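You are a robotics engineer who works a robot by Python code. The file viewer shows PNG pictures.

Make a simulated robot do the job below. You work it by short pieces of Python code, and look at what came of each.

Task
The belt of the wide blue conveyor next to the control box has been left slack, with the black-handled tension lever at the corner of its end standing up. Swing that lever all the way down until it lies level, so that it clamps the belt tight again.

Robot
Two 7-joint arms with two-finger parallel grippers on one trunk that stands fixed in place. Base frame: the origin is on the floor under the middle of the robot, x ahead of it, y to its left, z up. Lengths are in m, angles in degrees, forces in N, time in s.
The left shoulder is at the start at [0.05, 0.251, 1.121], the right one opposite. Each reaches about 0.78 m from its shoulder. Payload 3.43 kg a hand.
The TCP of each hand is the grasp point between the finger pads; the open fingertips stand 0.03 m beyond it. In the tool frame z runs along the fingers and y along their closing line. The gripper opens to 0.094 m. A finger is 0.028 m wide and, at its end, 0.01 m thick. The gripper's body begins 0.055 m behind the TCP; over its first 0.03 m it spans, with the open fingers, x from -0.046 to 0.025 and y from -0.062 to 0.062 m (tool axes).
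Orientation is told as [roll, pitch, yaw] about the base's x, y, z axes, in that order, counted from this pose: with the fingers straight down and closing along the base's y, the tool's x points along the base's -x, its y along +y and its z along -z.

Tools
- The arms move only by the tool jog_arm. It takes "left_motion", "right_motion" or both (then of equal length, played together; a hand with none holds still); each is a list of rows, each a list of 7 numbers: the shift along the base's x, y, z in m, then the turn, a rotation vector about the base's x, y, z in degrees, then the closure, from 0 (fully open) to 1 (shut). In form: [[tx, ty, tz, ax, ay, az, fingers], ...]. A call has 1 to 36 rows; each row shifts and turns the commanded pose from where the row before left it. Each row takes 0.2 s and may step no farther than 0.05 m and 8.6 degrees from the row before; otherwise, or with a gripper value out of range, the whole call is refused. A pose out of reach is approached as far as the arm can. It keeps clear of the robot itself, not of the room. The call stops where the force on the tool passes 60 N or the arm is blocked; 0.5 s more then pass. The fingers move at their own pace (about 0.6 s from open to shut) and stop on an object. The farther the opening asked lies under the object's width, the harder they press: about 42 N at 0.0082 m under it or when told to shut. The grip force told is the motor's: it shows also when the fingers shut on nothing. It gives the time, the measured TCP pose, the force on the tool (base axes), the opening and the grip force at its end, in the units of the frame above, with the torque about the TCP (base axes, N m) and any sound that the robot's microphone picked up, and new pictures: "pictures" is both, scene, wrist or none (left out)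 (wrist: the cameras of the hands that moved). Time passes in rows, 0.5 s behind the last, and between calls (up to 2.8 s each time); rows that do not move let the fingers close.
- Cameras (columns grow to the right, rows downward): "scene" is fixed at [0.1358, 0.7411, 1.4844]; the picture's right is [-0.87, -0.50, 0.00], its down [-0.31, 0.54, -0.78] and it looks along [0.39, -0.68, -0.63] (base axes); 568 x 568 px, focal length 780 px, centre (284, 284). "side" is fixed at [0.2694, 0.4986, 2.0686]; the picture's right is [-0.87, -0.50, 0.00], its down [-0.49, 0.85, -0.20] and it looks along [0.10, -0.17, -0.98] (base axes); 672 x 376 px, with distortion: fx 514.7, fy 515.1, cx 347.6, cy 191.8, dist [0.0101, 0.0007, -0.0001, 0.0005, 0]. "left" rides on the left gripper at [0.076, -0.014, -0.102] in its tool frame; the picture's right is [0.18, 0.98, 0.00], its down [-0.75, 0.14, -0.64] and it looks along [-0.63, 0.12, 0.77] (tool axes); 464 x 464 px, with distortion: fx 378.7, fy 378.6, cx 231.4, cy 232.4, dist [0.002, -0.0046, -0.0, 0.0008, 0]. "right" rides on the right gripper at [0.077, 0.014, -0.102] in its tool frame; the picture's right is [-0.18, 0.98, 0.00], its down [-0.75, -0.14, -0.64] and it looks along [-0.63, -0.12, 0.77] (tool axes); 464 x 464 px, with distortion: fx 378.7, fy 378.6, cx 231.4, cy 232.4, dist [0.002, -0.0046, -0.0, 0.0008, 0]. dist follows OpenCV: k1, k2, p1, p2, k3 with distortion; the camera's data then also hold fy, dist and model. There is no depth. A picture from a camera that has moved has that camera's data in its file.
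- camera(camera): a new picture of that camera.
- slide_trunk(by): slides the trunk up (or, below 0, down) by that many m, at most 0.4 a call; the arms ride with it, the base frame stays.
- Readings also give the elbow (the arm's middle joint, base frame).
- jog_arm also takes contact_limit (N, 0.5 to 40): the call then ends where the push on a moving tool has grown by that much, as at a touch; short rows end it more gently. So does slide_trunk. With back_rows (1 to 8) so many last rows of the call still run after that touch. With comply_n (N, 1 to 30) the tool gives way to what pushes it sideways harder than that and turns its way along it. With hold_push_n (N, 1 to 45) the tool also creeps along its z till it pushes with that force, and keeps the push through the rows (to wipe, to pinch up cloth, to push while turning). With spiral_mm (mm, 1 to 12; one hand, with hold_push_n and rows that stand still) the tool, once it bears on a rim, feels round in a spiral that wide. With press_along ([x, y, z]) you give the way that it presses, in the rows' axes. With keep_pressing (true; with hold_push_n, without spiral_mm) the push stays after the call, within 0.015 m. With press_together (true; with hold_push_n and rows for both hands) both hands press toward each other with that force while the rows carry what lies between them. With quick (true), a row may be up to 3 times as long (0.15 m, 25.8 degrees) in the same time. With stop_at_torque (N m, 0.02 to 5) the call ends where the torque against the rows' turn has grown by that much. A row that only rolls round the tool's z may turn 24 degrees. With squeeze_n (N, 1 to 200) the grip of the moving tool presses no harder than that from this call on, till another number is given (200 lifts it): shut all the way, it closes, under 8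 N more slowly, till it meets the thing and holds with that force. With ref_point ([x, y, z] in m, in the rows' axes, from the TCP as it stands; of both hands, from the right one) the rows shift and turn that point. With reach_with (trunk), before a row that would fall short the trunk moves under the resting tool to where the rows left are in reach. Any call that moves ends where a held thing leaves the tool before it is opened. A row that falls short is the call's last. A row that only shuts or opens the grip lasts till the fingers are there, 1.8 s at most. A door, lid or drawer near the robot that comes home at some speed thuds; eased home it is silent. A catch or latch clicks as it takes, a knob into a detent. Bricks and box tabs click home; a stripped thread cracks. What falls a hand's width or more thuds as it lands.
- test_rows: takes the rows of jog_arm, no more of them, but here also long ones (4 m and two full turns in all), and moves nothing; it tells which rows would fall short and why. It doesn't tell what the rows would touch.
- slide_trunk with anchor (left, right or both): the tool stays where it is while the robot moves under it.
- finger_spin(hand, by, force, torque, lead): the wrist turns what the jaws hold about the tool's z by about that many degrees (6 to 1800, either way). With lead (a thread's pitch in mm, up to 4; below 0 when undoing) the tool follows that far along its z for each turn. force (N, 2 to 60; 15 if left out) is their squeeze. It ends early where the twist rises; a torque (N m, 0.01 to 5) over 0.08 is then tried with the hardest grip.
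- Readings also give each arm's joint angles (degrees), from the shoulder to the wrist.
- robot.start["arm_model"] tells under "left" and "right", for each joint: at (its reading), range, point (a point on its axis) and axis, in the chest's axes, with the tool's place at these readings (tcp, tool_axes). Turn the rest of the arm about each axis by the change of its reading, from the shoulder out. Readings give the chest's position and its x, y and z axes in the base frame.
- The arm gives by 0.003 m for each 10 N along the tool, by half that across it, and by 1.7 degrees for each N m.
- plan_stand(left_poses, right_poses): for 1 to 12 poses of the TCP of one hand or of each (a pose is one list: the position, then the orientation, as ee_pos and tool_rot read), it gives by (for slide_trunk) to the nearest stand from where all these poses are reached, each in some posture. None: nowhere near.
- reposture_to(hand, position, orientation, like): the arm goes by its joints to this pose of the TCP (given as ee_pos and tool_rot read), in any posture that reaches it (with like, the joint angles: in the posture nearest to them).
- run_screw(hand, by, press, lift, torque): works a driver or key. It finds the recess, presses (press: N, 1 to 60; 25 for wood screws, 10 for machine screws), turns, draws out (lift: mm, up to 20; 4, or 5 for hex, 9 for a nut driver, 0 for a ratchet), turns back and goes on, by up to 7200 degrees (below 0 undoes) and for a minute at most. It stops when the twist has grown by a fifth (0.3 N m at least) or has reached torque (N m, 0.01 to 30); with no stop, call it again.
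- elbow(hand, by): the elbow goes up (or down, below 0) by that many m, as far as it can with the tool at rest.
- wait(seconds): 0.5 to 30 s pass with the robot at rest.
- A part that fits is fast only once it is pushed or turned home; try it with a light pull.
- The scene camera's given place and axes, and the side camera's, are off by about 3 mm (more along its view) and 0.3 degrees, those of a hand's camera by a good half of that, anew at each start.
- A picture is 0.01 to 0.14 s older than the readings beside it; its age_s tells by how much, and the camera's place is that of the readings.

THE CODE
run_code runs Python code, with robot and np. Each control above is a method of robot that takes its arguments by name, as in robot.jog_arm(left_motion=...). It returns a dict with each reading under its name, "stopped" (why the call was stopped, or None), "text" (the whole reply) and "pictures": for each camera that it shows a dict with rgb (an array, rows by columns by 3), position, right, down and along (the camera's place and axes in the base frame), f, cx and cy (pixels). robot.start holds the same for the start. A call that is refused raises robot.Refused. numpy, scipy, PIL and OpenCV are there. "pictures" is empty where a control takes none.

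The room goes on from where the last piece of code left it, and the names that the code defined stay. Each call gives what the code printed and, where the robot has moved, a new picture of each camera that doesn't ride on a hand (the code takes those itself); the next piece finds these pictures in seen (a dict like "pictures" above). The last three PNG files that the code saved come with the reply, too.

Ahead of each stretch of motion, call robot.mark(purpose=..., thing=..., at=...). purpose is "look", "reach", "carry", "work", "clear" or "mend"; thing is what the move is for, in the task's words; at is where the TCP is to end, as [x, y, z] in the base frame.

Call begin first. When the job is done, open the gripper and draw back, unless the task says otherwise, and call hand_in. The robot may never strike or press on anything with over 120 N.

Request:
begin()

```text
The code runs in /workdir/runs/start0.
time_s: 0.0
left_ee_pos: [0.3391, 0.3775, 1.2236]
left_tool_rot: [-0.1, -0.1, 0.2]
left_force: [0.2, 0.0, -0.2]
left_torque: [0.0, 0.0, -0.03]
left_gripper_width: 0.0942
left_grip_force: 0.0
left_joint angles: [-1.9, 133.4, 25.6, 93.6, 136.5, -103.8, 20.7]
left_elbow: [0.0769, 0.4597, 1.3323]
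right_ee_pos: [0.3988, 0.0538, 1.1429]
right_tool_rot: [0.0, -0.1, 0.1]
right_force: [-0.6, 0.1, -0.5]
right_torque: [-0.02, 0.02, -0.03]
right_gripper_width: 0.0941
right_grip_force: 0.0
right_joint angles: [114.0, -4.5, -79.1, 67.0, -70.6, 106.7, -103.3]
right_elbow: [0.3138, -0.2071, 1.2435]
trunk travel left (down, up): [-0.336, 0.096]
chest position: [-0.0003, 0.0012, 1.1205]
chest axes: [[1.0, 0.0004, 0.0], [-0.0004, 1.0, 0.0], [0.0, 0.0, 1.0]]
at 0 s; pictures: scene, side
```

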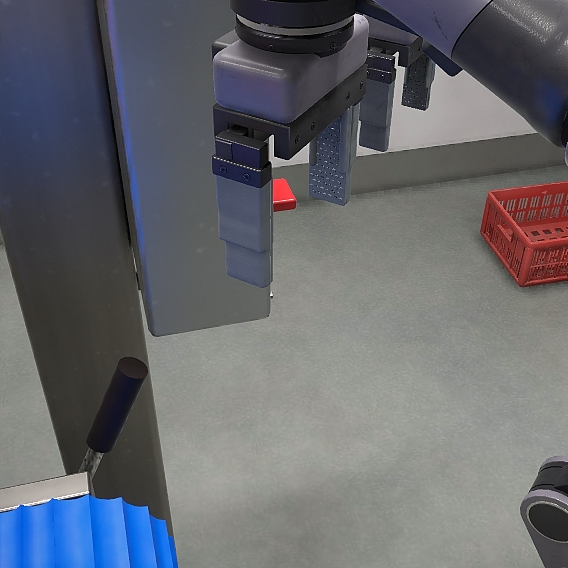

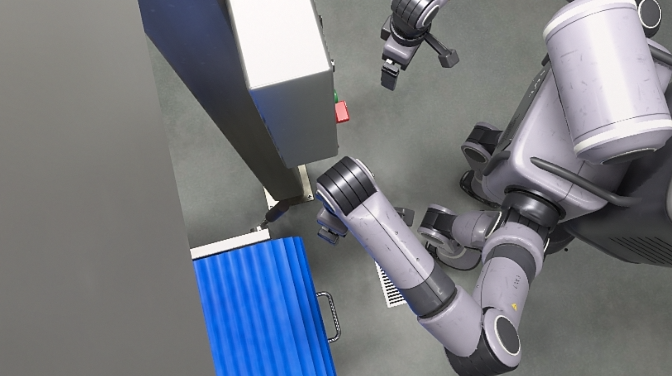

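```python
from PIL import Image
import cv2, json
print(robot.start.keys())
P={}
for c in ['scene','side','left','right']:
    r=robot.camera(camera=c)
    p=r['pictures'][c]; P[c]=p
    print(c,{k:v for k,v in p.items() if k!='rgb'})
print(robot.start['arm_model'])
def up(img,box,s,name):
    im=Image.fromarray(img).crop(box); im=im.resize((int(im.width*s),int(im.height*s)),Image.BICUBIC); im.save(name)
up(P['scene']['rgb'],(0,330,220,568),4,'a.png')
up(P['side']['rgb'],(180,150,380,376),5,'b.png')
Image.fromarray(np.hstack([P['left']['rgb'],P['right']['rgb']])).resize((1856,928),Image.BICUBIC).save('c.png')
```

```text
dict_keys(['stopped', 'text', 'time_s', 'left_ee_pos', 'left_tool_rot', 'left_force', 'left_torque', 'left_gripper_width', 'left_grip_force', 'left_joint angles', 'left_elbow', 'right_ee_pos', 'right_tool_rot', 'right_force', 'right_torque', 'right_gripper_width', 'right_grip_force', 'right_joint angles', 'right_elbow', 'trunk travel left (down, up)', 'chest position', 'chest axes', 'pictures', 'arm_model'])
scene {'position': array([0.1358, 0.7411, 1.4844]), 'right': array([-0.8656, -0.5007,  0.    ]), 'down': array([-0.3134,  0.5419, -0.7798]), 'along': array([ 0.3905, -0.675 , -0.626 ]), 'f': 780.3, 'cx': 284.0, 'cy': 284.0, 'age_s': 0.029}
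side {'position': array([0.2694, 0.4986, 2.0686]), 'right': array([-0.8675, -0.4975,  0.    ]), 'down': array([-0.4877,  0.8504, -0.1973]), 'along': array([ 0.0981, -0.1711, -0.9804]), 'f': 514.7, 'cx': 347.6, 'cy': 191.8, 'fy': 515.1, 'dist': array([ 0.0101,  0.0007, -0.0001,  0.0005,  0.    ]), 'model': 'radial', 'age_s': 0.031}
left {'position': array([0.2616, 0.362 , 1.3268]), 'right': array([-0.1853,  0.9827, -0.0024]), 'down': array([0.7533, 0.1437, 0.6417]), 'along': array([ 0.6309,  0.1171, -0.767 ]), 'f': 378.7, 'cx': 231.4, 'cy': 232.4, 'fy': 378.6, 'dist': array([ 0.002 , -0.0046, -0.    ,  0.0008,  0.    ]), 'model': 'radial', 'age_s': 0.031}
right {'position': array([0.3248, 0.0702, 1.2452]), 'right': array([ 0.183 ,  0.9831, -0.001 ]), 'down': array([ 0.7524, -0.1395,  0.6437]), 'along': array([ 0.6327, -0.1185, -0.7653]), 'f': 378.7, 'cx': 231.4, 'cy': 232.4, 'fy': 378.6, 'dist': array([ 0.002 , -0.0046, -0.    ,  0.0008,  0.    ]), 'model': 'radial', 'age_s': 0.043}
{'left': {'at': [-1.95, 133.45, 25.59, 93.57, 136.45, -103.81, 20.66], 'range': [[-66.0, 170.0], [-23.0, 147.0], [-147.0, 147.0], [2.0, 144.0], [-164.0, 164.0], [-115.0, 115.0], [-172.0, 172.0]], 'point': [[0.05, 0.1867, 0.0], [0.05, 0.2511, 0.0], [0.0521, 0.316, 0.0614], [0.0752, 0.4613, 0.2102], [0.1606, 0.4439, 0.2463], [0.3385, 0.377, 0.2932], [0.3386, 0.377, 0.2382]], 'axis': [[0.0, -1.0, 0.0], [0.9994, 0.0, -0.034], [-0.0234, -0.726, -0.6873], [0.4094, 0.6203, -0.6691], [-0.9088, 0.3416, -0.2393], [-0.3519, -0.936, 0.0003], [-0.0004, 0.0004, 1.0]], 'slides': [False, False, False, False, False, False, False], 'tcp': [0.3386, 0.3769, 0.1032], 'tool_axes': [[-1.0, -0.0009, -0.0004], [-0.0009, 1.0, -0.0004], [0.0004, -0.0004, -1.0]]}, 'right': {'at': [114.0, -4.51, -79.15, 67.03, -70.62, 106.69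, -103.27], 'range': [[-66.0, 170.0], [-23.0, 147.0], [-147.0, 147.0], [2.0, 144.0], [-164.0, 164.0], [-115.0, 115.0], [-172.0, 172.0]], 'point': [[0.05, -0.1867, 0.0], [0.05, -0.2511, 0.0], [0.1313, -0.2441, 0.0362], [0.3181, -0.2082, 0.1235], [0.3563, -0.1284, 0.1564], [0.3993, 0.0541, 0.2127], [0.3994, 0.0541, 0.1577]], 'axis': [[0.0, -1.0, 0.0], [0.4068, 0.0, -0.9135], [0.9107, 0.0786, 0.4056], [-0.386, -0.1877, 0.9032], [0.22, 0.9321, 0.2877], [-0.9732, 0.2299, -0.0008], [0.0009, 0.0003, -1.0]], 'slides': [False, False, False, False, False, False, False], 'tcp': [0.3995, 0.0542, 0.0227], 'tool_axes': [[-1.0, 0.0004, -0.0009], [0.0004, 1.0, 0.0003], [0.0009, 0.0003, -1.0]]}}
at 0 s; pictures: a.png, b.png, c.png
```

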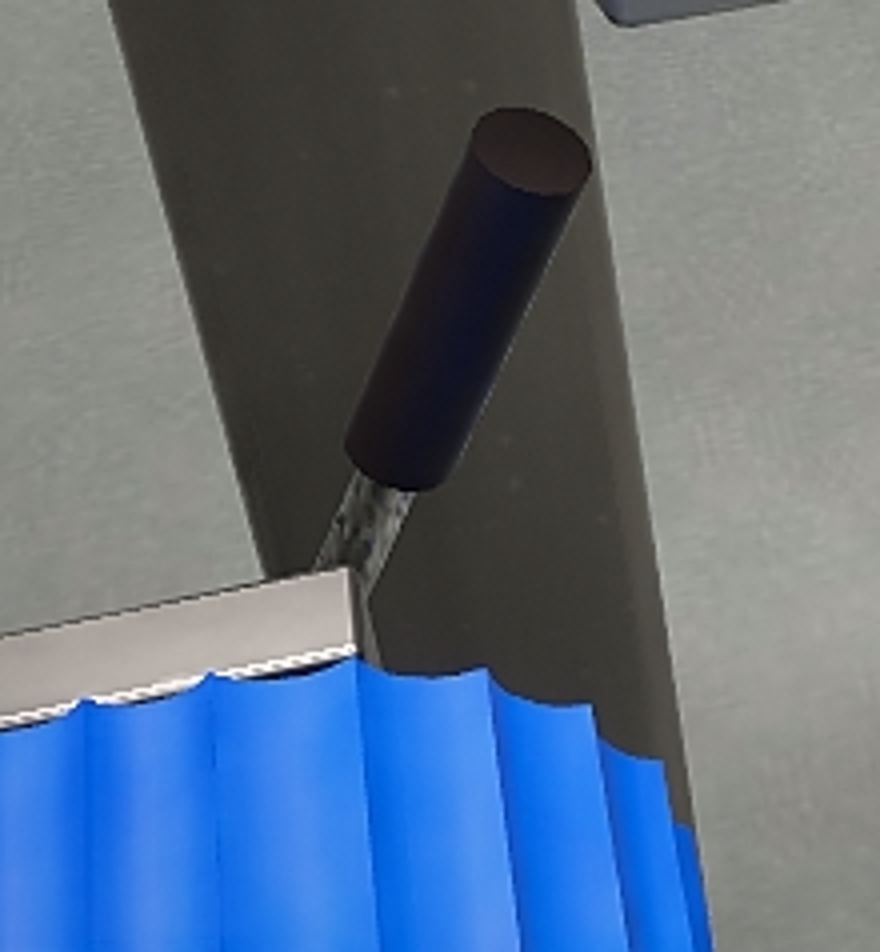

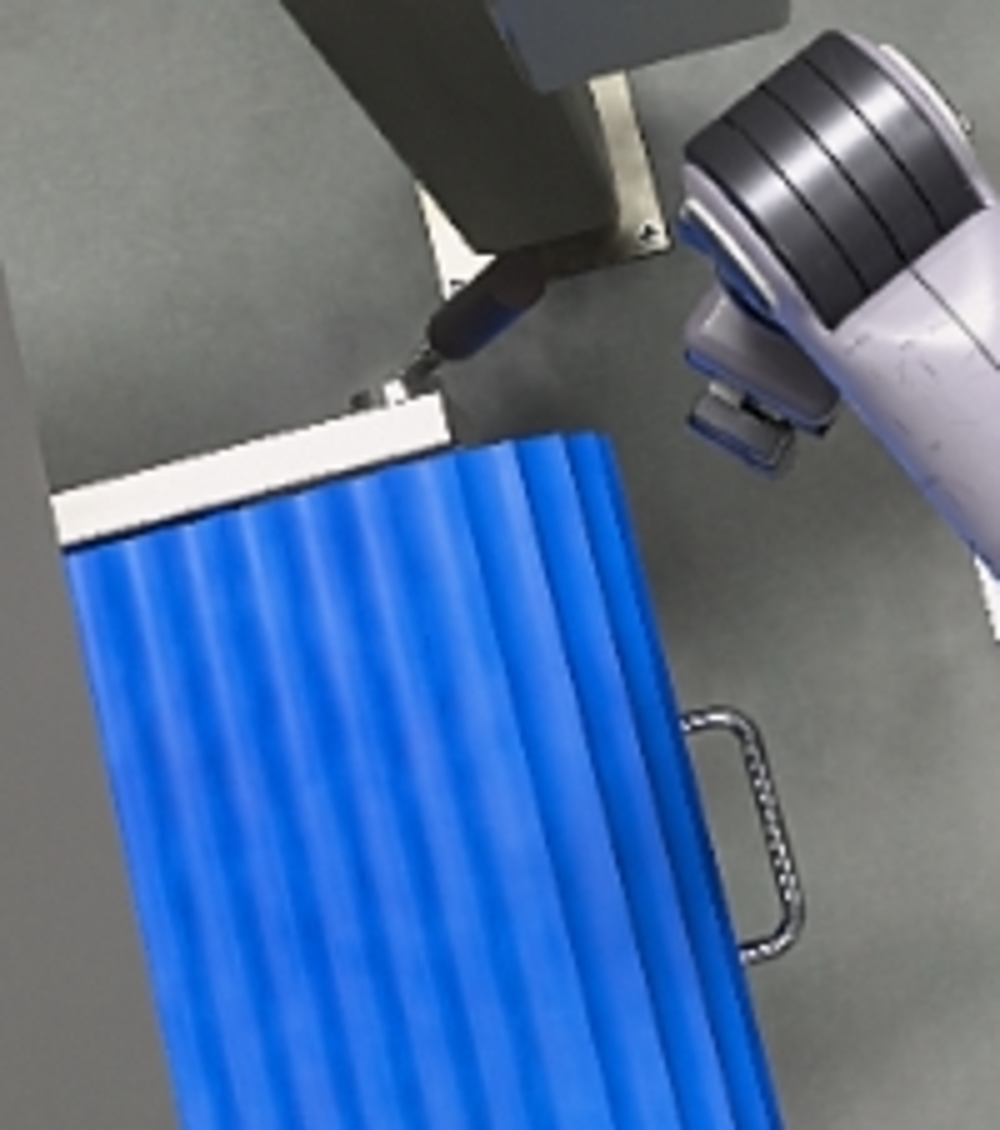

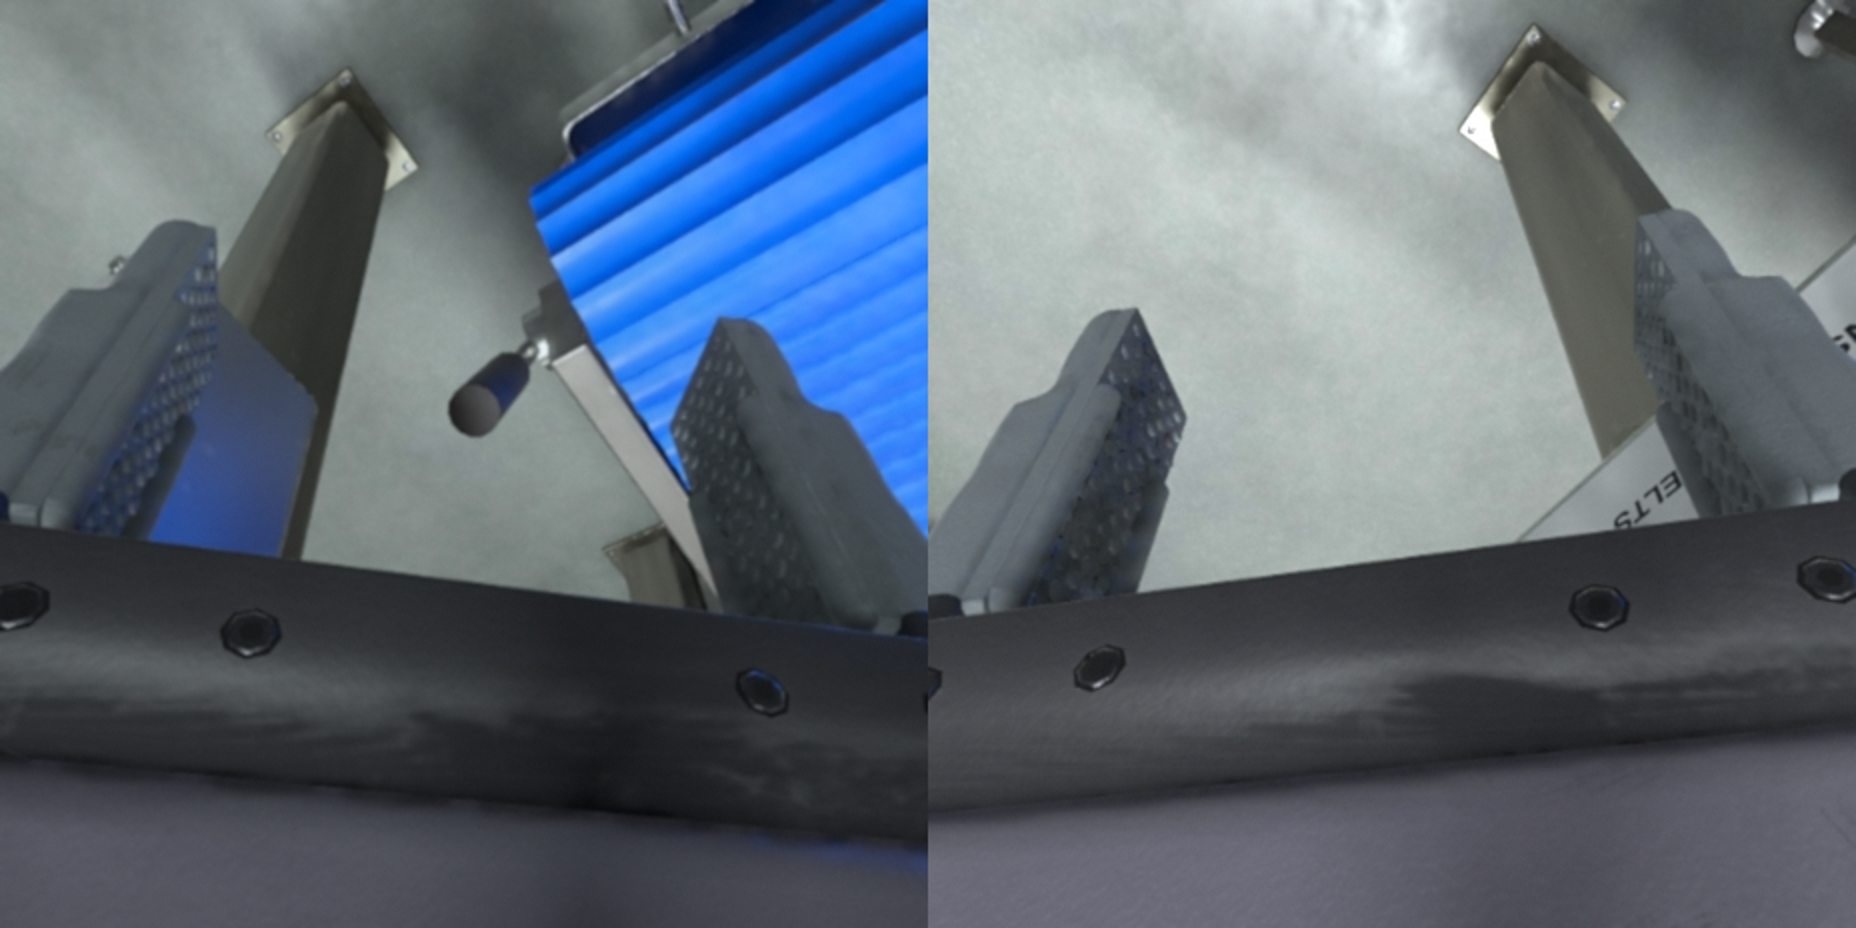

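```python
def avg(c,n=6):
    ims=[]
    for i in range(n):
        p=robot.camera(camera=c)['pictures'][c]; ims.append(p['rgb'].astype(float))
    p=dict(p); p['rgb']=np.clip(np.mean(ims,0),0,255).astype(np.uint8); return p
for c in ['scene','side','left']: P[c]=avg(c)
def upg(img,box,s,name,g=0.65):
    a=(255*(img/255.)**g).astype(np.uint8); up(a,box,s,name)
upg(P['left']['rgb'],(210,120,320,230),9,'a.png')
upg(P['side']['rgb'],(235,185,305,255),14,'b.png')
upg(P['scene']['rgb'],(50,345,170,515),6,'c.png')
```

```text
at 0 s; pictures: a.png, b.png, c.png
```

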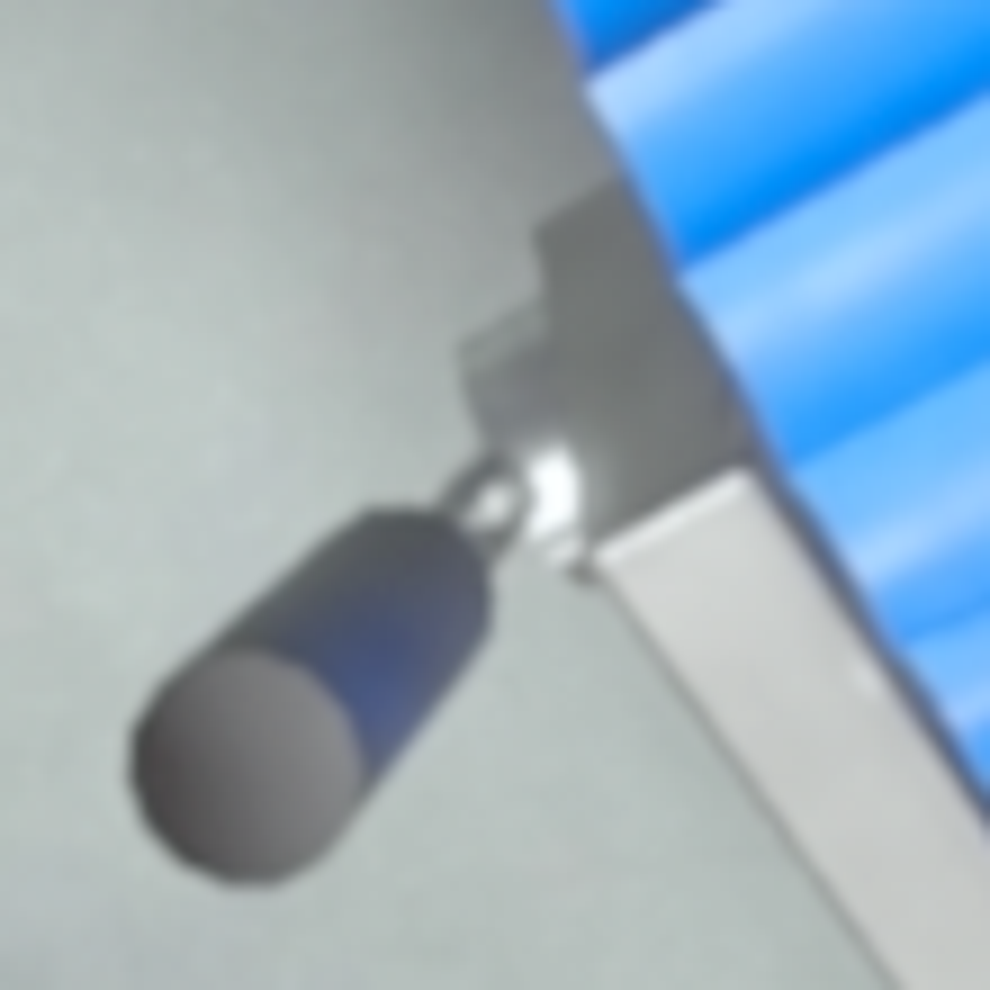

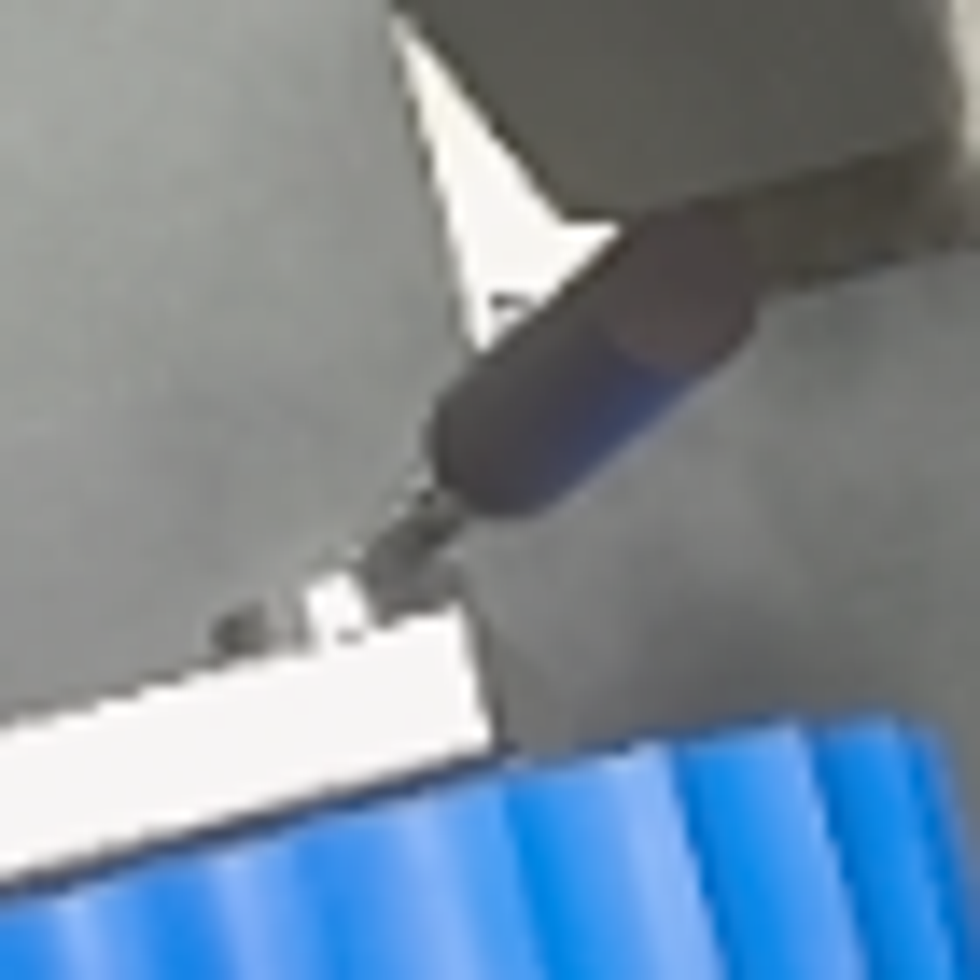

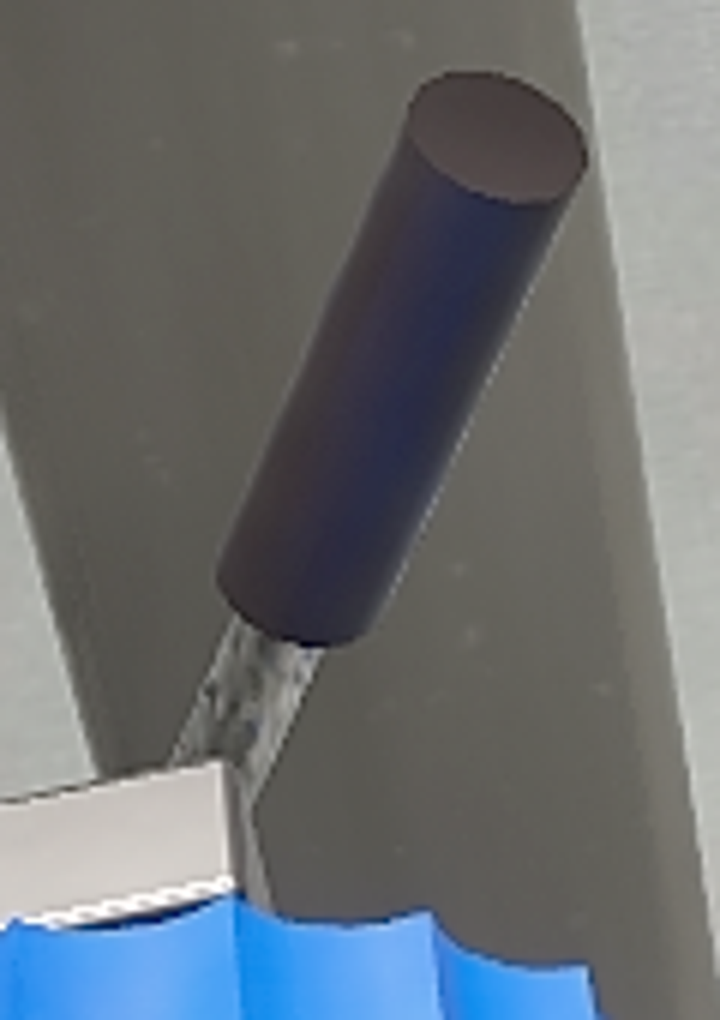

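```python
np.set_printoptions(precision=4,suppress=True)
def Kd(p):
    return np.array([[p['f'],0,p['cx']],[0,p.get('fy',p['f']),p['cy']],[0,0,1.]]), np.array(p.get('dist',np.zeros(5)),float)
def ray(p,uv):
    K,d=Kd(p)
    x,y=cv2.undistortPoints(np.array([[uv]],float),K,d)[0,0]
    v=p['right']*x+p['down']*y+p['along']; return np.array(p['position']),v/np.linalg.norm(v)
def proj(p,X):
    K,d=Kd(p); X=np.atleast_2d(X)-p['position']
    C=np.stack([X@p['right'],X@p['down'],X@p['along']],1)
    return cv2.projectPoints(C,np.zeros(3),np.zeros(3),K,d)[0][:,0].squeeze()
def tri(obs):
    A=np.zeros((3,3));b=np.zeros(3)
    for p,uv in obs:
        o,v=ray(p,uv); M=np.eye(3)-np.outer(v,v); A+=M;b+=M@o
    X=np.linalg.solve(A,b)
    return X,[np.round(proj(p,X)-uv,1).tolist() for p,uv in obs]
def onz(p,uv,z):
    o,v=ray(p,uv); return o+v*(z-o[2])/v[2]
L=lambda x,y:(P['left'],(210+x/9,120+y/9))
S=lambda x,y:(P['side'],(235+x/14,185+y/14))
C=lambda x,y:(P['scene'],(50+x/6,345+y/6))
top=tri([L(247,766),S(680,287),C(497,138)]);print('top',top)
bot=tri([L(408,592),S(505,443),C(297,587)]);print('hbase',bot)
c1=tri([L(592,560),S(460,604),C(222,762)]);print('rail outer corner',c1)
c2=tri([L(745,467),S(495,745),C(233,888)]);print('rail inner corner',c2)
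print('hub',tri([L(535,490),S(325,620)]))
d=top[0]-bot[0];print(np.linalg.norm(d),d/np.linalg.norm(d),np.degrees(np.arctan2(d[1],d[0])),np.degrees(np.arcsin(d[2]/np.linalg.norm(d))))
z=c1[0][2]
for f,a,b in [(L,(592,560),(900,985)),(S,(460,604),(0,725)),(C,(222,762),(0,803))]:
    A=onz(*f(*a),z);B=onz(*f(*b),z);print(A,B,np.degrees(np.arctan2(*(A-B)[1::-1])))
A=onz(P['side'],(180+440/5,150+394/5),z);B=onz(P['side'],(180+52/5,150+495/5),z);print(A,B,np.degrees(np.arctan2(*(A-B)[1::-1])))
print('diam',232/9/378.7*np.dot(top[0]-P['left']['position'],P['left']['along']))
print('box bottom back',tri([(P['scene'],(153,336)),(P['side'],(180+537/5,150+92/5)),(P['left'],(158,199))]))
print('box bottom front',tri([(P['scene'],(270,317)),(P['side'],(180+790/5,150+25/5))]))
print('belt corner',tri([(P['scene'],(166,520)),(P['side'],(180+600/5,150+434/5)),(P['left'],(268,110))]))
print('red',tri([(P['scene'],(296,201)),(P['side'],(349,119))]))
```

```text
top (array([0.4731, 0.407 , 1.0276]), [[-0.1, 0.3], [0.1, 0.0], [-0.1, 0.3]])
hbase (array([0.5001, 0.4348, 0.9452]), [[-0.2, 0.7], [0.1, 0.1], [0.4, 0.7]])
rail outer corner (array([0.495 , 0.4597, 0.9364]), [[0.1, 0.0], [0.0, -0.0], [-0.0, 0.1]])
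rail inner corner (array([0.4783, 0.4759, 0.9365]), [[-0.1, 0.8], [0.2, -0.0], [0.4, 0.7]])
hub (array([0.5306, 0.4691, 0.8561]), [[1.3, -0.6], [-0.0, -0.8]])
0.09107362053709304 [-0.297  -0.3054  0.9047] -134.19902903064204 64.78447073656562
[0.4949 0.4596 0.9364] [0.558  0.5236 0.9364] -134.6080000683606
[0.495  0.4599 0.9364] [0.5477 0.5122 0.9364] -135.25011576226498
[0.495  0.4597 0.9364] [0.5176 0.481  0.9364] -136.59125847163253
[0.4939 0.4609 0.9364] [0.6182 0.5835 0.9364] -135.4054915100173
diam 0.025059801941436685
box bottom back (array([0.5187, 0.3268, 0.9771]), [[1.4, 1.4], [0.3, -0.6], [1.2, 1.6]])
box bottom front (array([0.4375, 0.2474, 0.9785]), [[-0.2, -0.0], [0.1, 0.0]])
belt corner (array([0.4309, 0.4379, 0.8842]), [[1.7, 1.0], [-0.1, -0.2], [0.3, 1.3]])
red (array([0.4389, 0.1959, 1.0842]), [[-0.8, -0.0], [0.4, 0.1]])
at 0 s; pictures: none, as the robot has not moved
```

```python
from scipy.spatial.transform import Rotation as Rot, Slerp
az=np.radians(-135.2)
U=np.array([np.cos(az),np.sin(az),0]);Z=np.array([0,0,1.]);W=np.cross(Z,U);print(U,W)
O=c1[0]*[1,1,0]
loc=lambda X:np.array([(X-O)@U,(X-O)@W,X[2]])
glob=lambda u,w,z:O+u*U+w*W+z*Z
print('top',loc(top[0]),'base',loc(bot[0]))
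h=tri([L(515,462),S(333,590)]);print(h,loc(h[0]))
def overlay(p,box,s,polys,name,g=0.65):
    a=(255*(p['rgb']/255.)**g).astype(np.uint8)
    im=Image.fromarray(a).crop(box); im=np.array(im.resize((int(im.width*s),int(im.height*s)),Image.BICUBIC))
    for pts,col in polys:
        q=(np.atleast_2d(proj(p,np.array(pts)))-box[:2])*s
        cv2.polylines(im,[q.astype(np.int32)],False,col,1,cv2.LINE_AA)
    Image.fromarray(im).save(name)
def circ(c,a,b,r): return [c+r*(a*np.cos(t)+b*np.sin(t)) for t in np.linspace(0,2*np.pi,50)]
D=lambda th:U*np.cos(np.radians(th))+Z*np.sin(np.radians(th))
polys=[]
for Ln,col in [(0.16,(255,0,0)),(0.175,(0,255,0))]:
    pv=top[0]-Ln*D(65);print(Ln,pv,loc(pv))
    polys+=[(circ(pv,U,Z,0.02),col),([pv,pv-0.02*W],col)]
polys+=[([top[0],top[0]-0.16*D(65)],(255,255,0)),(circ(top[0],W,D(155),0.0125),(255,255,0)),(circ(top[0]-0.09*D(65),W,D(155),0.0125),(255,255,0))]
overlay(P['left'],(210,120,320,230),9,polys,'a.png')
overlay(P['side'],(235,185,305,255),14,polys,'b.png')
overlay(P['scene'],(50,345,170,515),6,polys,'c.png')
```

```text
[-0.7096 -0.7046  0.    ] [ 0.7046 -0.7096  0.    ]
top [0.0527 0.022  1.0276] base [0.0139 0.0213 0.9452]
(array([0.5332, 0.4653, 0.8459]), [[0.1, -0.1], [0.0, -0.0]]) [-0.0311  0.0229  0.8459]
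0.16 [0.521  0.4547 0.8826] [-0.0149  0.022   0.8826]
0.175 [0.5255 0.4591 0.869 ] [-0.0213  0.022   0.869 ]
at 0 s; pictures: a.png, b.png, c.png
```

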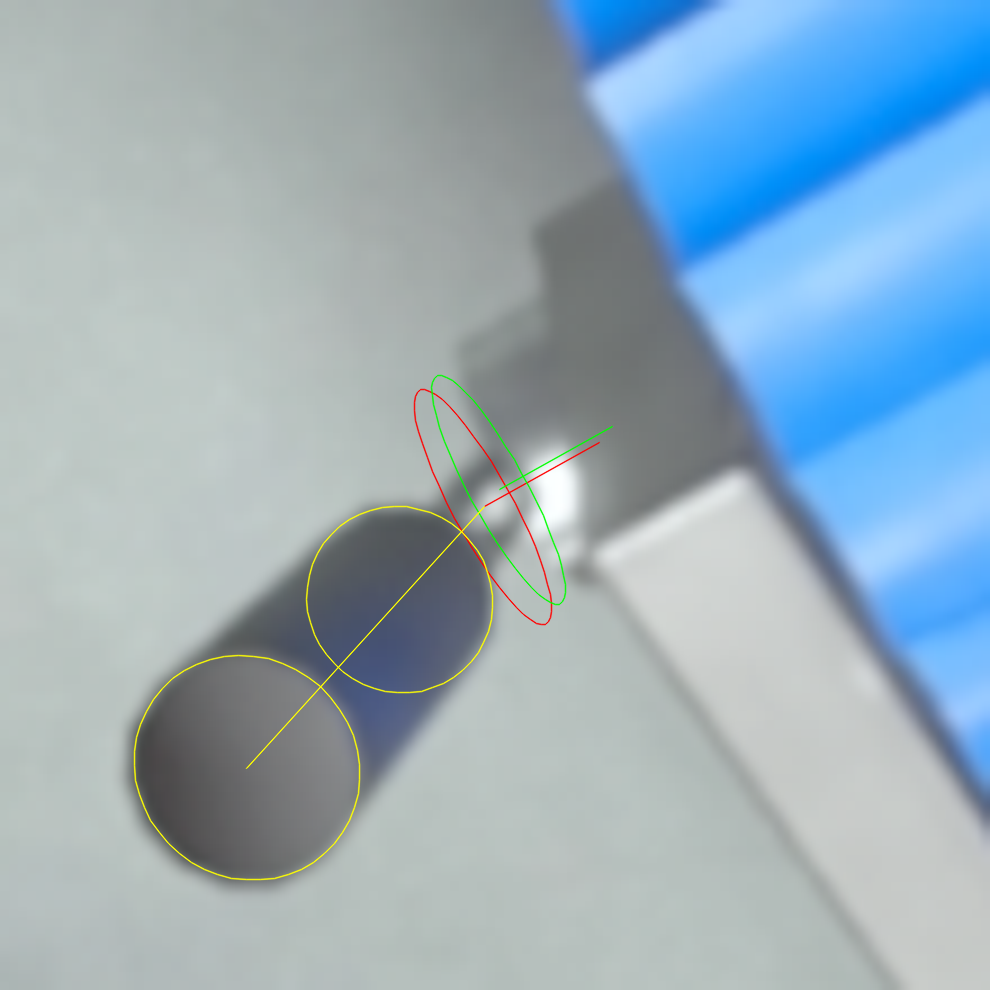

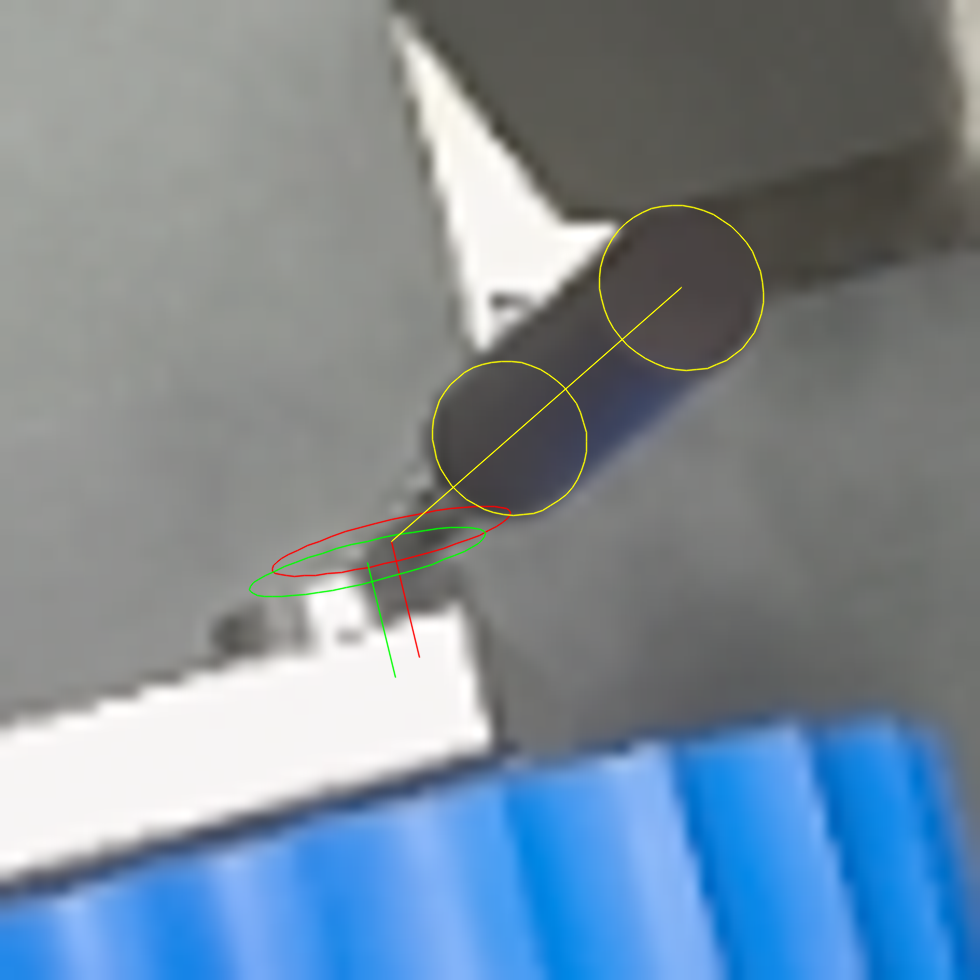

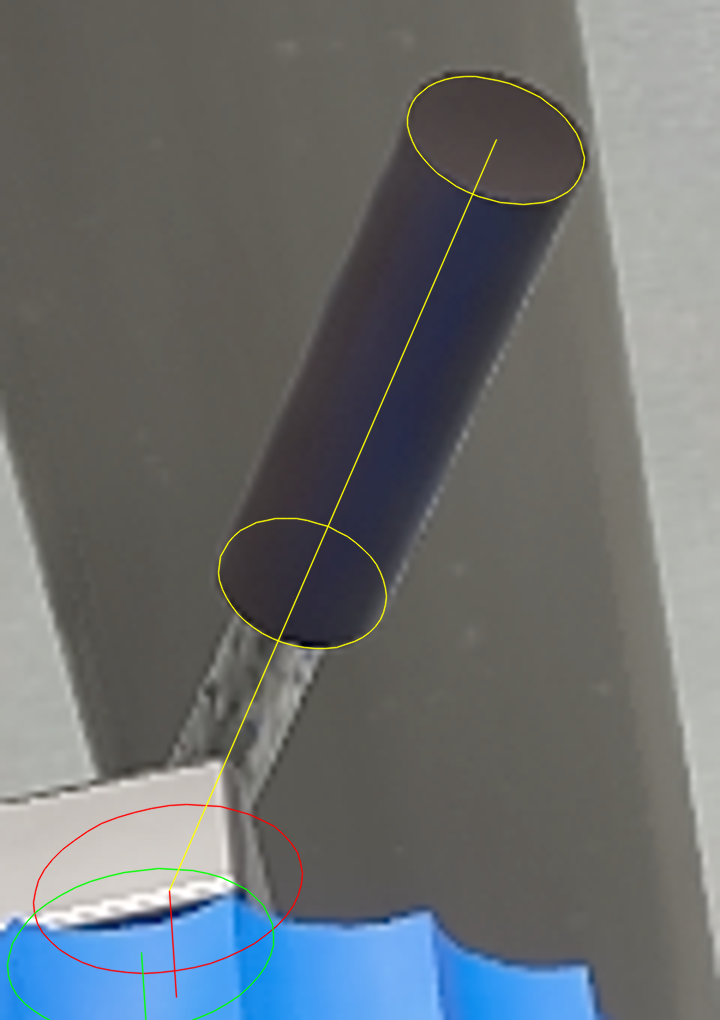

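```python
PV=top[0]-0.2*D(65);print(PV,loc(PV))
R0=np.diag([-1.,1,-1])
def toR(rpy): return Rot.from_euler('xyz',rpy,degrees=True).as_matrix()@R0
def toE(R): return Rot.from_matrix(R@R0.T).as_euler('xyz',degrees=True)
def Rform(el):   # fingers close in the lever's plane, camera on the belt's side
    z=-D(el);x=-W;return np.stack([x,np.cross(z,x),z],1)
def Rside(el):   # fingers close across the lever's plane
    z=-D(el);x=D(el-90);return np.stack([x,np.cross(z,x),z],1)
def rows_from(p0,Ra,poses):
    rows=[]
    for p,R,g in poses:
        rows.append([*(p-p0),*Rot.from_matrix(R@Ra.T).as_rotvec(degrees=True),g]);p0,Ra=p,R
    return [[float(x) for x in r] for r in rows]
st=robot.start
p0=np.array(st['left_ee_pos']);Ra=toR(st['left_tool_rot'])
for nm,F,e0,e1 in [('form',Rform,65,0),('side',Rside,65,0),('side',Rside,90,25),('side',Rside,105,40),('side',Rside,65,65)]:
    ps=[(PV+0.175*D(65)+0.08*D(e0),F(e0),0.3)]+[(PV+0.175*D(t),F(e1+(e0-e1)*t/65),0.3) for t in np.linspace(65,0,6)]+[(PV+0.175*D(0)+0.08*D(e1),F(e1),0.3)]
    r=robot.test_rows(left_motion=rows_from(p0,Ra,ps));print(nm,e0,e1,r['text'])
    print(robot.plan_stand(left_poses=[[*map(float,p),*map(float,toE(R))] for p,R,g in ps])['text'])
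```

```text
[0.533  0.4666 0.8464] [-0.0319  0.022   0.8464]
form 65 0 left hand would fall short: row 6, 7, 8 (row 6: joint 1, 2 at its end (1 is at the shoulder); short by 0.026 m and 8.0 degrees; another posture of the arm reaches the last pose; with reach_with the robot looks for a place from which the rows are in reach)
by: 0.0
side 65 0 left hand would fall short: row 6, 7, 8 (row 6: joint 1, 2 at its end (1 is at the shoulder); short by 0.026 m and 8.0 degrees; another posture of the arm reaches the last pose; with reach_with the robot looks for a place from which the rows are in reach)
solution.py:74: UserWarning: Gimbal lock detected. Setting third angle to zero since it is not possible to uniquely determine all angles.
by: 0.0
side 90 25 left hand would fall short: row 7, 8 (row 7: joint 1, 2 at its end (1 is at the shoulder); short by 0.025 m and 7.0 degrees; another posture of the arm reaches the last pose; with reach_with the robot looks for a place from which the rows are in reach)
by: 0.0
side 105 40 every row is in reach
by: 0.0
side 65 65 every row is in reach
by: 0.0
at 0 s; pictures: scene, side
```

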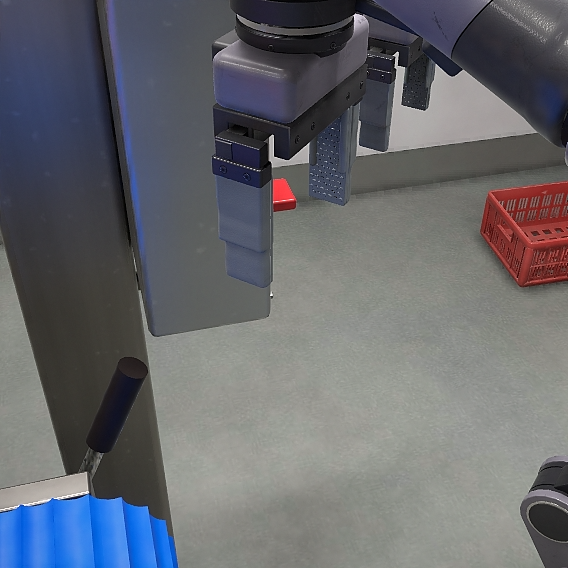

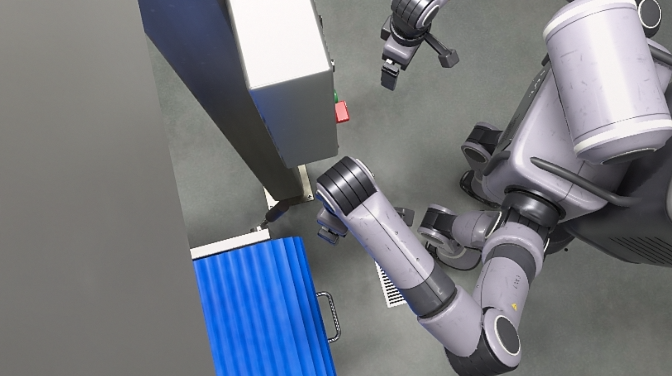

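```python
def Rb(el,b,s=1):
    b=np.radians(b);z=-D(el)*np.cos(b)+W*np.sin(b);x=s*(-W*np.cos(b)-D(el)*np.sin(b));return np.stack([x,np.cross(z,x),z],1)
for s in (1,-1):
  for b in (20,30,45,60,75):
    ps=[(PV+0.175*D(65)-0.08*Rb(65,b,s)[:,2],Rb(65,b,s),0.3)]+[(PV+0.175*D(t),Rb(t,b,s),0.3) for t in np.linspace(65,-4,7)]+[(PV+0.175*D(0)-0.08*Rb(0,b,s)[:,2],Rb(0,b,s),0.3)]
    rows=rows_from(p0,Ra,ps)
    r=robot.test_rows(left_motion=rows);print(s,b,round(np.linalg.norm(rows[0][3:6])),r['text'])
    print('   cam',[loc(p+R@[0.076,-0.014,-0.102]).round(3) for p,R,g in ps[1::3]])
print({k:v for k,v in r.items() if k!='pictures'})
```

```text
1 20 58 left hand would fall short: row 7, 8, 9 (row 7: joint 1, 2 at its end (1 is at the shoulder); short by 0.03 m and 10.0 degrees; another posture of the arm reaches the last pose; with reach_with the robot looks for a place from which the rows are in reach)
   cam [array([ 0.084, -0.084,  1.062]), array([ 0.186, -0.084,  0.959]), array([ 0.211, -0.084,  0.815])]
1 30 64 every row is in reach
   cam [array([ 0.076, -0.095,  1.045]), array([ 0.169, -0.095,  0.949]), array([ 0.192, -0.095,  0.817])]
1 45 74 every row is in reach
   cam [array([ 0.063, -0.104,  1.016]), array([ 0.142, -0.104,  0.932]), array([ 0.16 , -0.104,  0.819])]
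1 60 85 every row is in reach
   cam [array([ 0.049, -0.104,  0.986]), array([ 0.113, -0.104,  0.916]), array([ 0.127, -0.104,  0.821])]
1 75 97 left hand would fall short: row 8, 9 (row 8: joint 7 at its end (1 is at the shoulder); short by 0.01 m and 3.0 degrees; another posture of the arm reaches the last pose; with reach_with the robot looks for a place from which the rows are in reach)
   cam [array([ 0.035, -0.096,  0.956]), array([ 0.086, -0.096,  0.899]), array([ 0.095, -0.096,  0.823])]
-1 20 132 left hand would fall short: row 3, 4, 5, 6, 7, 8, 9 (row 3: joint 2, 7 at its end (1 is at the shoulder); short by 0.024 m and 8.0 degrees; another posture of the arm reaches the last pose; with reach_with the robot looks for a place from which the rows are in reach)
   cam [array([0.081, 0.058, 1.121]), array([0.217, 0.058, 1.009]), array([0.265, 0.058, 0.84 ])]
-1 30 131 left hand would fall short: row 8, 9 (row 8: the arm would meet the robot's body; short by 0.008 m and 3.0 degrees; another posture of the arm reaches the last pose; with reach_with the robot looks for a place from which the rows are in reach)
   cam [array([0.083, 0.037, 1.125]), array([0.221, 0.037, 1.011]), array([0.27 , 0.037, 0.839])]
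-1 45 130 every row is in reach
   cam [array([0.083, 0.004, 1.125]), array([0.22 , 0.004, 1.011]), array([0.269, 0.004, 0.839])]
-1 60 130 every row is in reach
   cam [array([ 0.079, -0.028,  1.117]), array([ 0.212, -0.028,  1.007]), array([ 0.26 , -0.028,  0.84 ])]
-1 75 130 every row is in reach
   cam [array([ 0.072, -0.057,  1.101]), array([ 0.198, -0.057,  0.998]), array([ 0.243, -0.057,  0.841])]
{'stopped': None, 'text': 'every row is in reach', 'every row is in reach': ''}
at 0 s; pictures: scene, side
```

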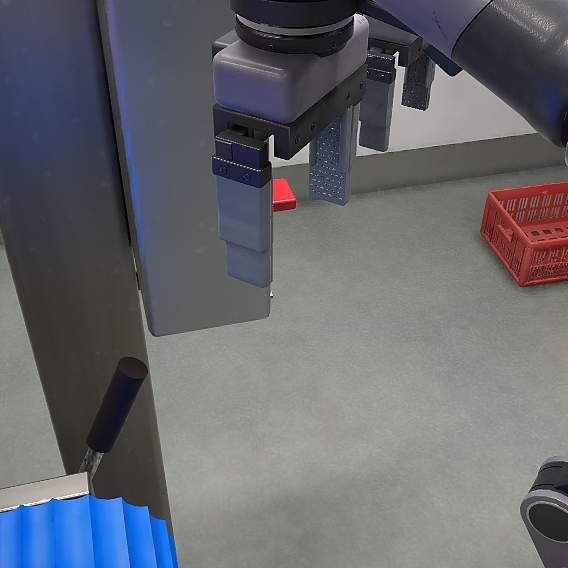

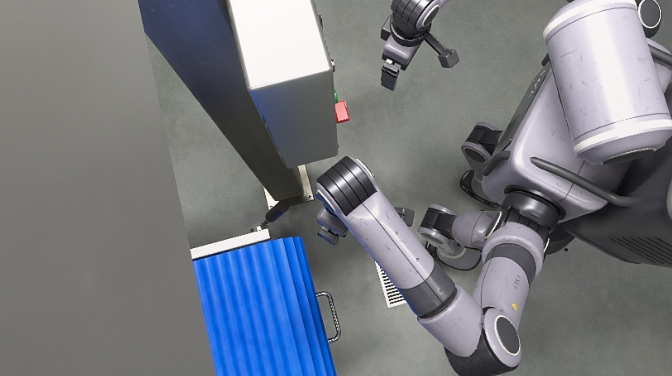

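```python
t=tri([(P['left'],(338,2)),(P['side'],(180+690/5,150+722/5))]);print('tray handle',loc(t[0]),t[1])
print('tray corner',loc(onz(P['left'],(283,62),t[0][2]+0.02)), 'handle outer',loc(onz(P['side'],(339,330),t[0][2])))
B=35;RG=0.172
Rg=Rb(65,B);pg=PV+RG*D(65);pre=pg-0.07*Rg[:,2]
sl=Slerp([0,1],Rot.from_matrix([Ra,Rg]))
N=13;ps=[]
ctrl=pre-0.07*Rg[:,2]
for i in range(1,N+1):
    x=i/N;s=0.5*x+0.5*(3*x*x-2*x**3)
    p=(1-s)**2*p0+2*s*(1-s)*ctrl+s*s*pre
    ps.append((p,sl(s).as_matrix(),0.35*s))
rowsA=rows_from(p0,Ra,ps)
print(np.array(rowsA).round(3))
print([ (loc(p).round(3),loc(p-0.19*R[:,2]).round(3)) for p,R,g in ps[::3]])
full=ps+[(pg,Rg,0.35)]+[(PV+RG*D(t),Rb(t,B),1) for t in np.linspace(60,-5,14)]+[(PV+RG*D(0)-0.09*Rb(0,B)[:,2]+[0,0,0.0],Rb(0,B),0.3)]
print(robot.test_rows(left_motion=rows_from(p0,Ra,full))['text'])
```

```text
tray handle [ 0.0592 -0.1671  0.662 ] [[-1.7, 3.2], [1.2, 1.2]]
tray corner [ 0.0388 -0.0609  0.682 ] handle outer [ 0.0876 -0.2669  0.662 ]
[[ 0.005  0.006 -0.011  0.452 -1.991 -2.384  0.016]
 [ 0.006  0.007 -0.014  0.597 -2.629 -3.148  0.038]
 [ 0.007  0.007 -0.016  0.716 -3.151 -3.773  0.064]
 [ 0.008  0.007 -0.017  0.808 -3.557 -4.259  0.093]
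 [ 0.009  0.007 -0.018  0.874 -3.847 -4.607  0.125]
 [ 0.009  0.006 -0.017  0.913 -4.02  -4.815  0.158]
 [ 0.009  0.005 -0.016  0.926 -4.078 -4.884  0.192]
 [ 0.009  0.003 -0.015  0.913 -4.02  -4.815  0.225]
 [ 0.009  0.002 -0.013  0.874 -3.847 -4.607  0.257]
 [ 0.008  0.001 -0.011  0.808 -3.557 -4.259  0.286]
 [ 0.007 -0.    -0.009  0.716 -3.151 -3.773  0.312]
 [ 0.006 -0.001 -0.007  0.597 -2.629 -3.148  0.334]
 [ 0.004 -0.001 -0.005  0.452 -1.991 -2.384  0.35 ]]
[(array([ 0.161, -0.052,  1.213]), array([ 0.167, -0.056,  1.403])), (array([ 0.13 , -0.052,  1.166]), array([ 0.16 , -0.076,  1.352])), (array([ 0.098, -0.045,  1.115]), array([ 0.151, -0.1  ,  1.289])), (array([ 0.076, -0.031,  1.075]), array([ 0.14 , -0.119,  1.231])), (array([ 0.065, -0.018,  1.054]), array([ 0.131, -0.127,  1.195]))]
every row is in reach
at 0 s; pictures: scene, side
```

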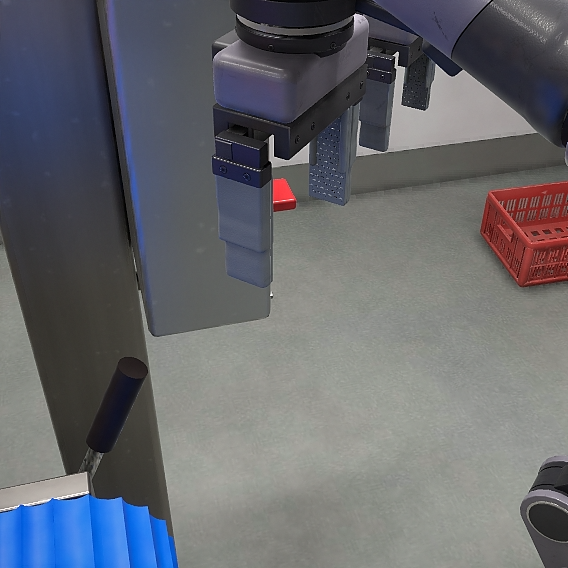

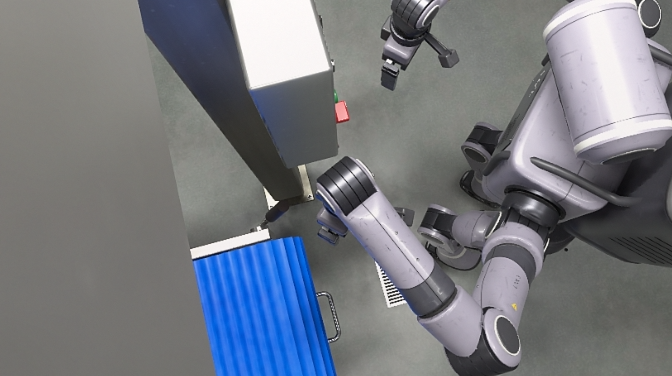

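```python
robot.mark(purpose="reach",thing="black-handled tension lever",at=[float(x) for x in pg])
r=robot.jog_arm(left_motion=rowsA,pictures='wrist');print(r['text'])
print(pre,toE(Rg))
def lever(th):
    tp=PV+0.2*D(th)
    return [([tp,PV],(255,255,0)),(circ(tp,W,D(th+90),0.013),(255,255,0)),(circ(tp-0.09*D(th),W,D(th+90),0.013),(255,255,0)),(circ(PV,U,Z,0.02),(0,255,0))]
overlay(r['pictures']['left'],(0,0,464,464),2,lever(65),'a.png')
```

```text
time_s: 3.5
left_ee_pos: [0.4347, 0.4261, 1.0544]
left_tool_rot: [29.8, -31.1, -61.8]
left_force: [0.5, 0.3, 0.0]
left_torque: [-0.04, 0.0, -0.01]
left_gripper_width: 0.06
left_grip_force: 0.0
left_joint angles: [8.1, 72.8, 19.7, 116.7, 79.3, -80.8, -31.0]
left_elbow: [0.0772, 0.5389, 1.0427]
right_ee_pos: [0.3987, 0.0538, 1.1429]
right_tool_rot: [0.0, -0.1, 0.1]
right_force: [-0.2, -0.3, 0.0]
right_torque: [0.02, -0.03, -0.01]
right_gripper_width: 0.0941
right_grip_force: 0.1
right_joint angles: [114.0, -4.5, -79.1, 67.0, -70.6, 106.7, -103.3]
right_elbow: [0.3138, -0.2071, 1.2435]
left joints allow a turn about the tool's z of: [140.0, -210.0]
trunk travel left (down, up): [-0.336, 0.096]
chest position: [-0.0003, 0.0012, 1.1205]
chest axes: [[1.0, 0.0, 0.0001], [0.0, 1.0, 0.0], [-0.0001, 0.0, 1.0]]
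[0.436  0.4268 1.0542] [ 29.651  -31.3213 -61.6846]
at 4 s; pictures: scene, side, a.png
```

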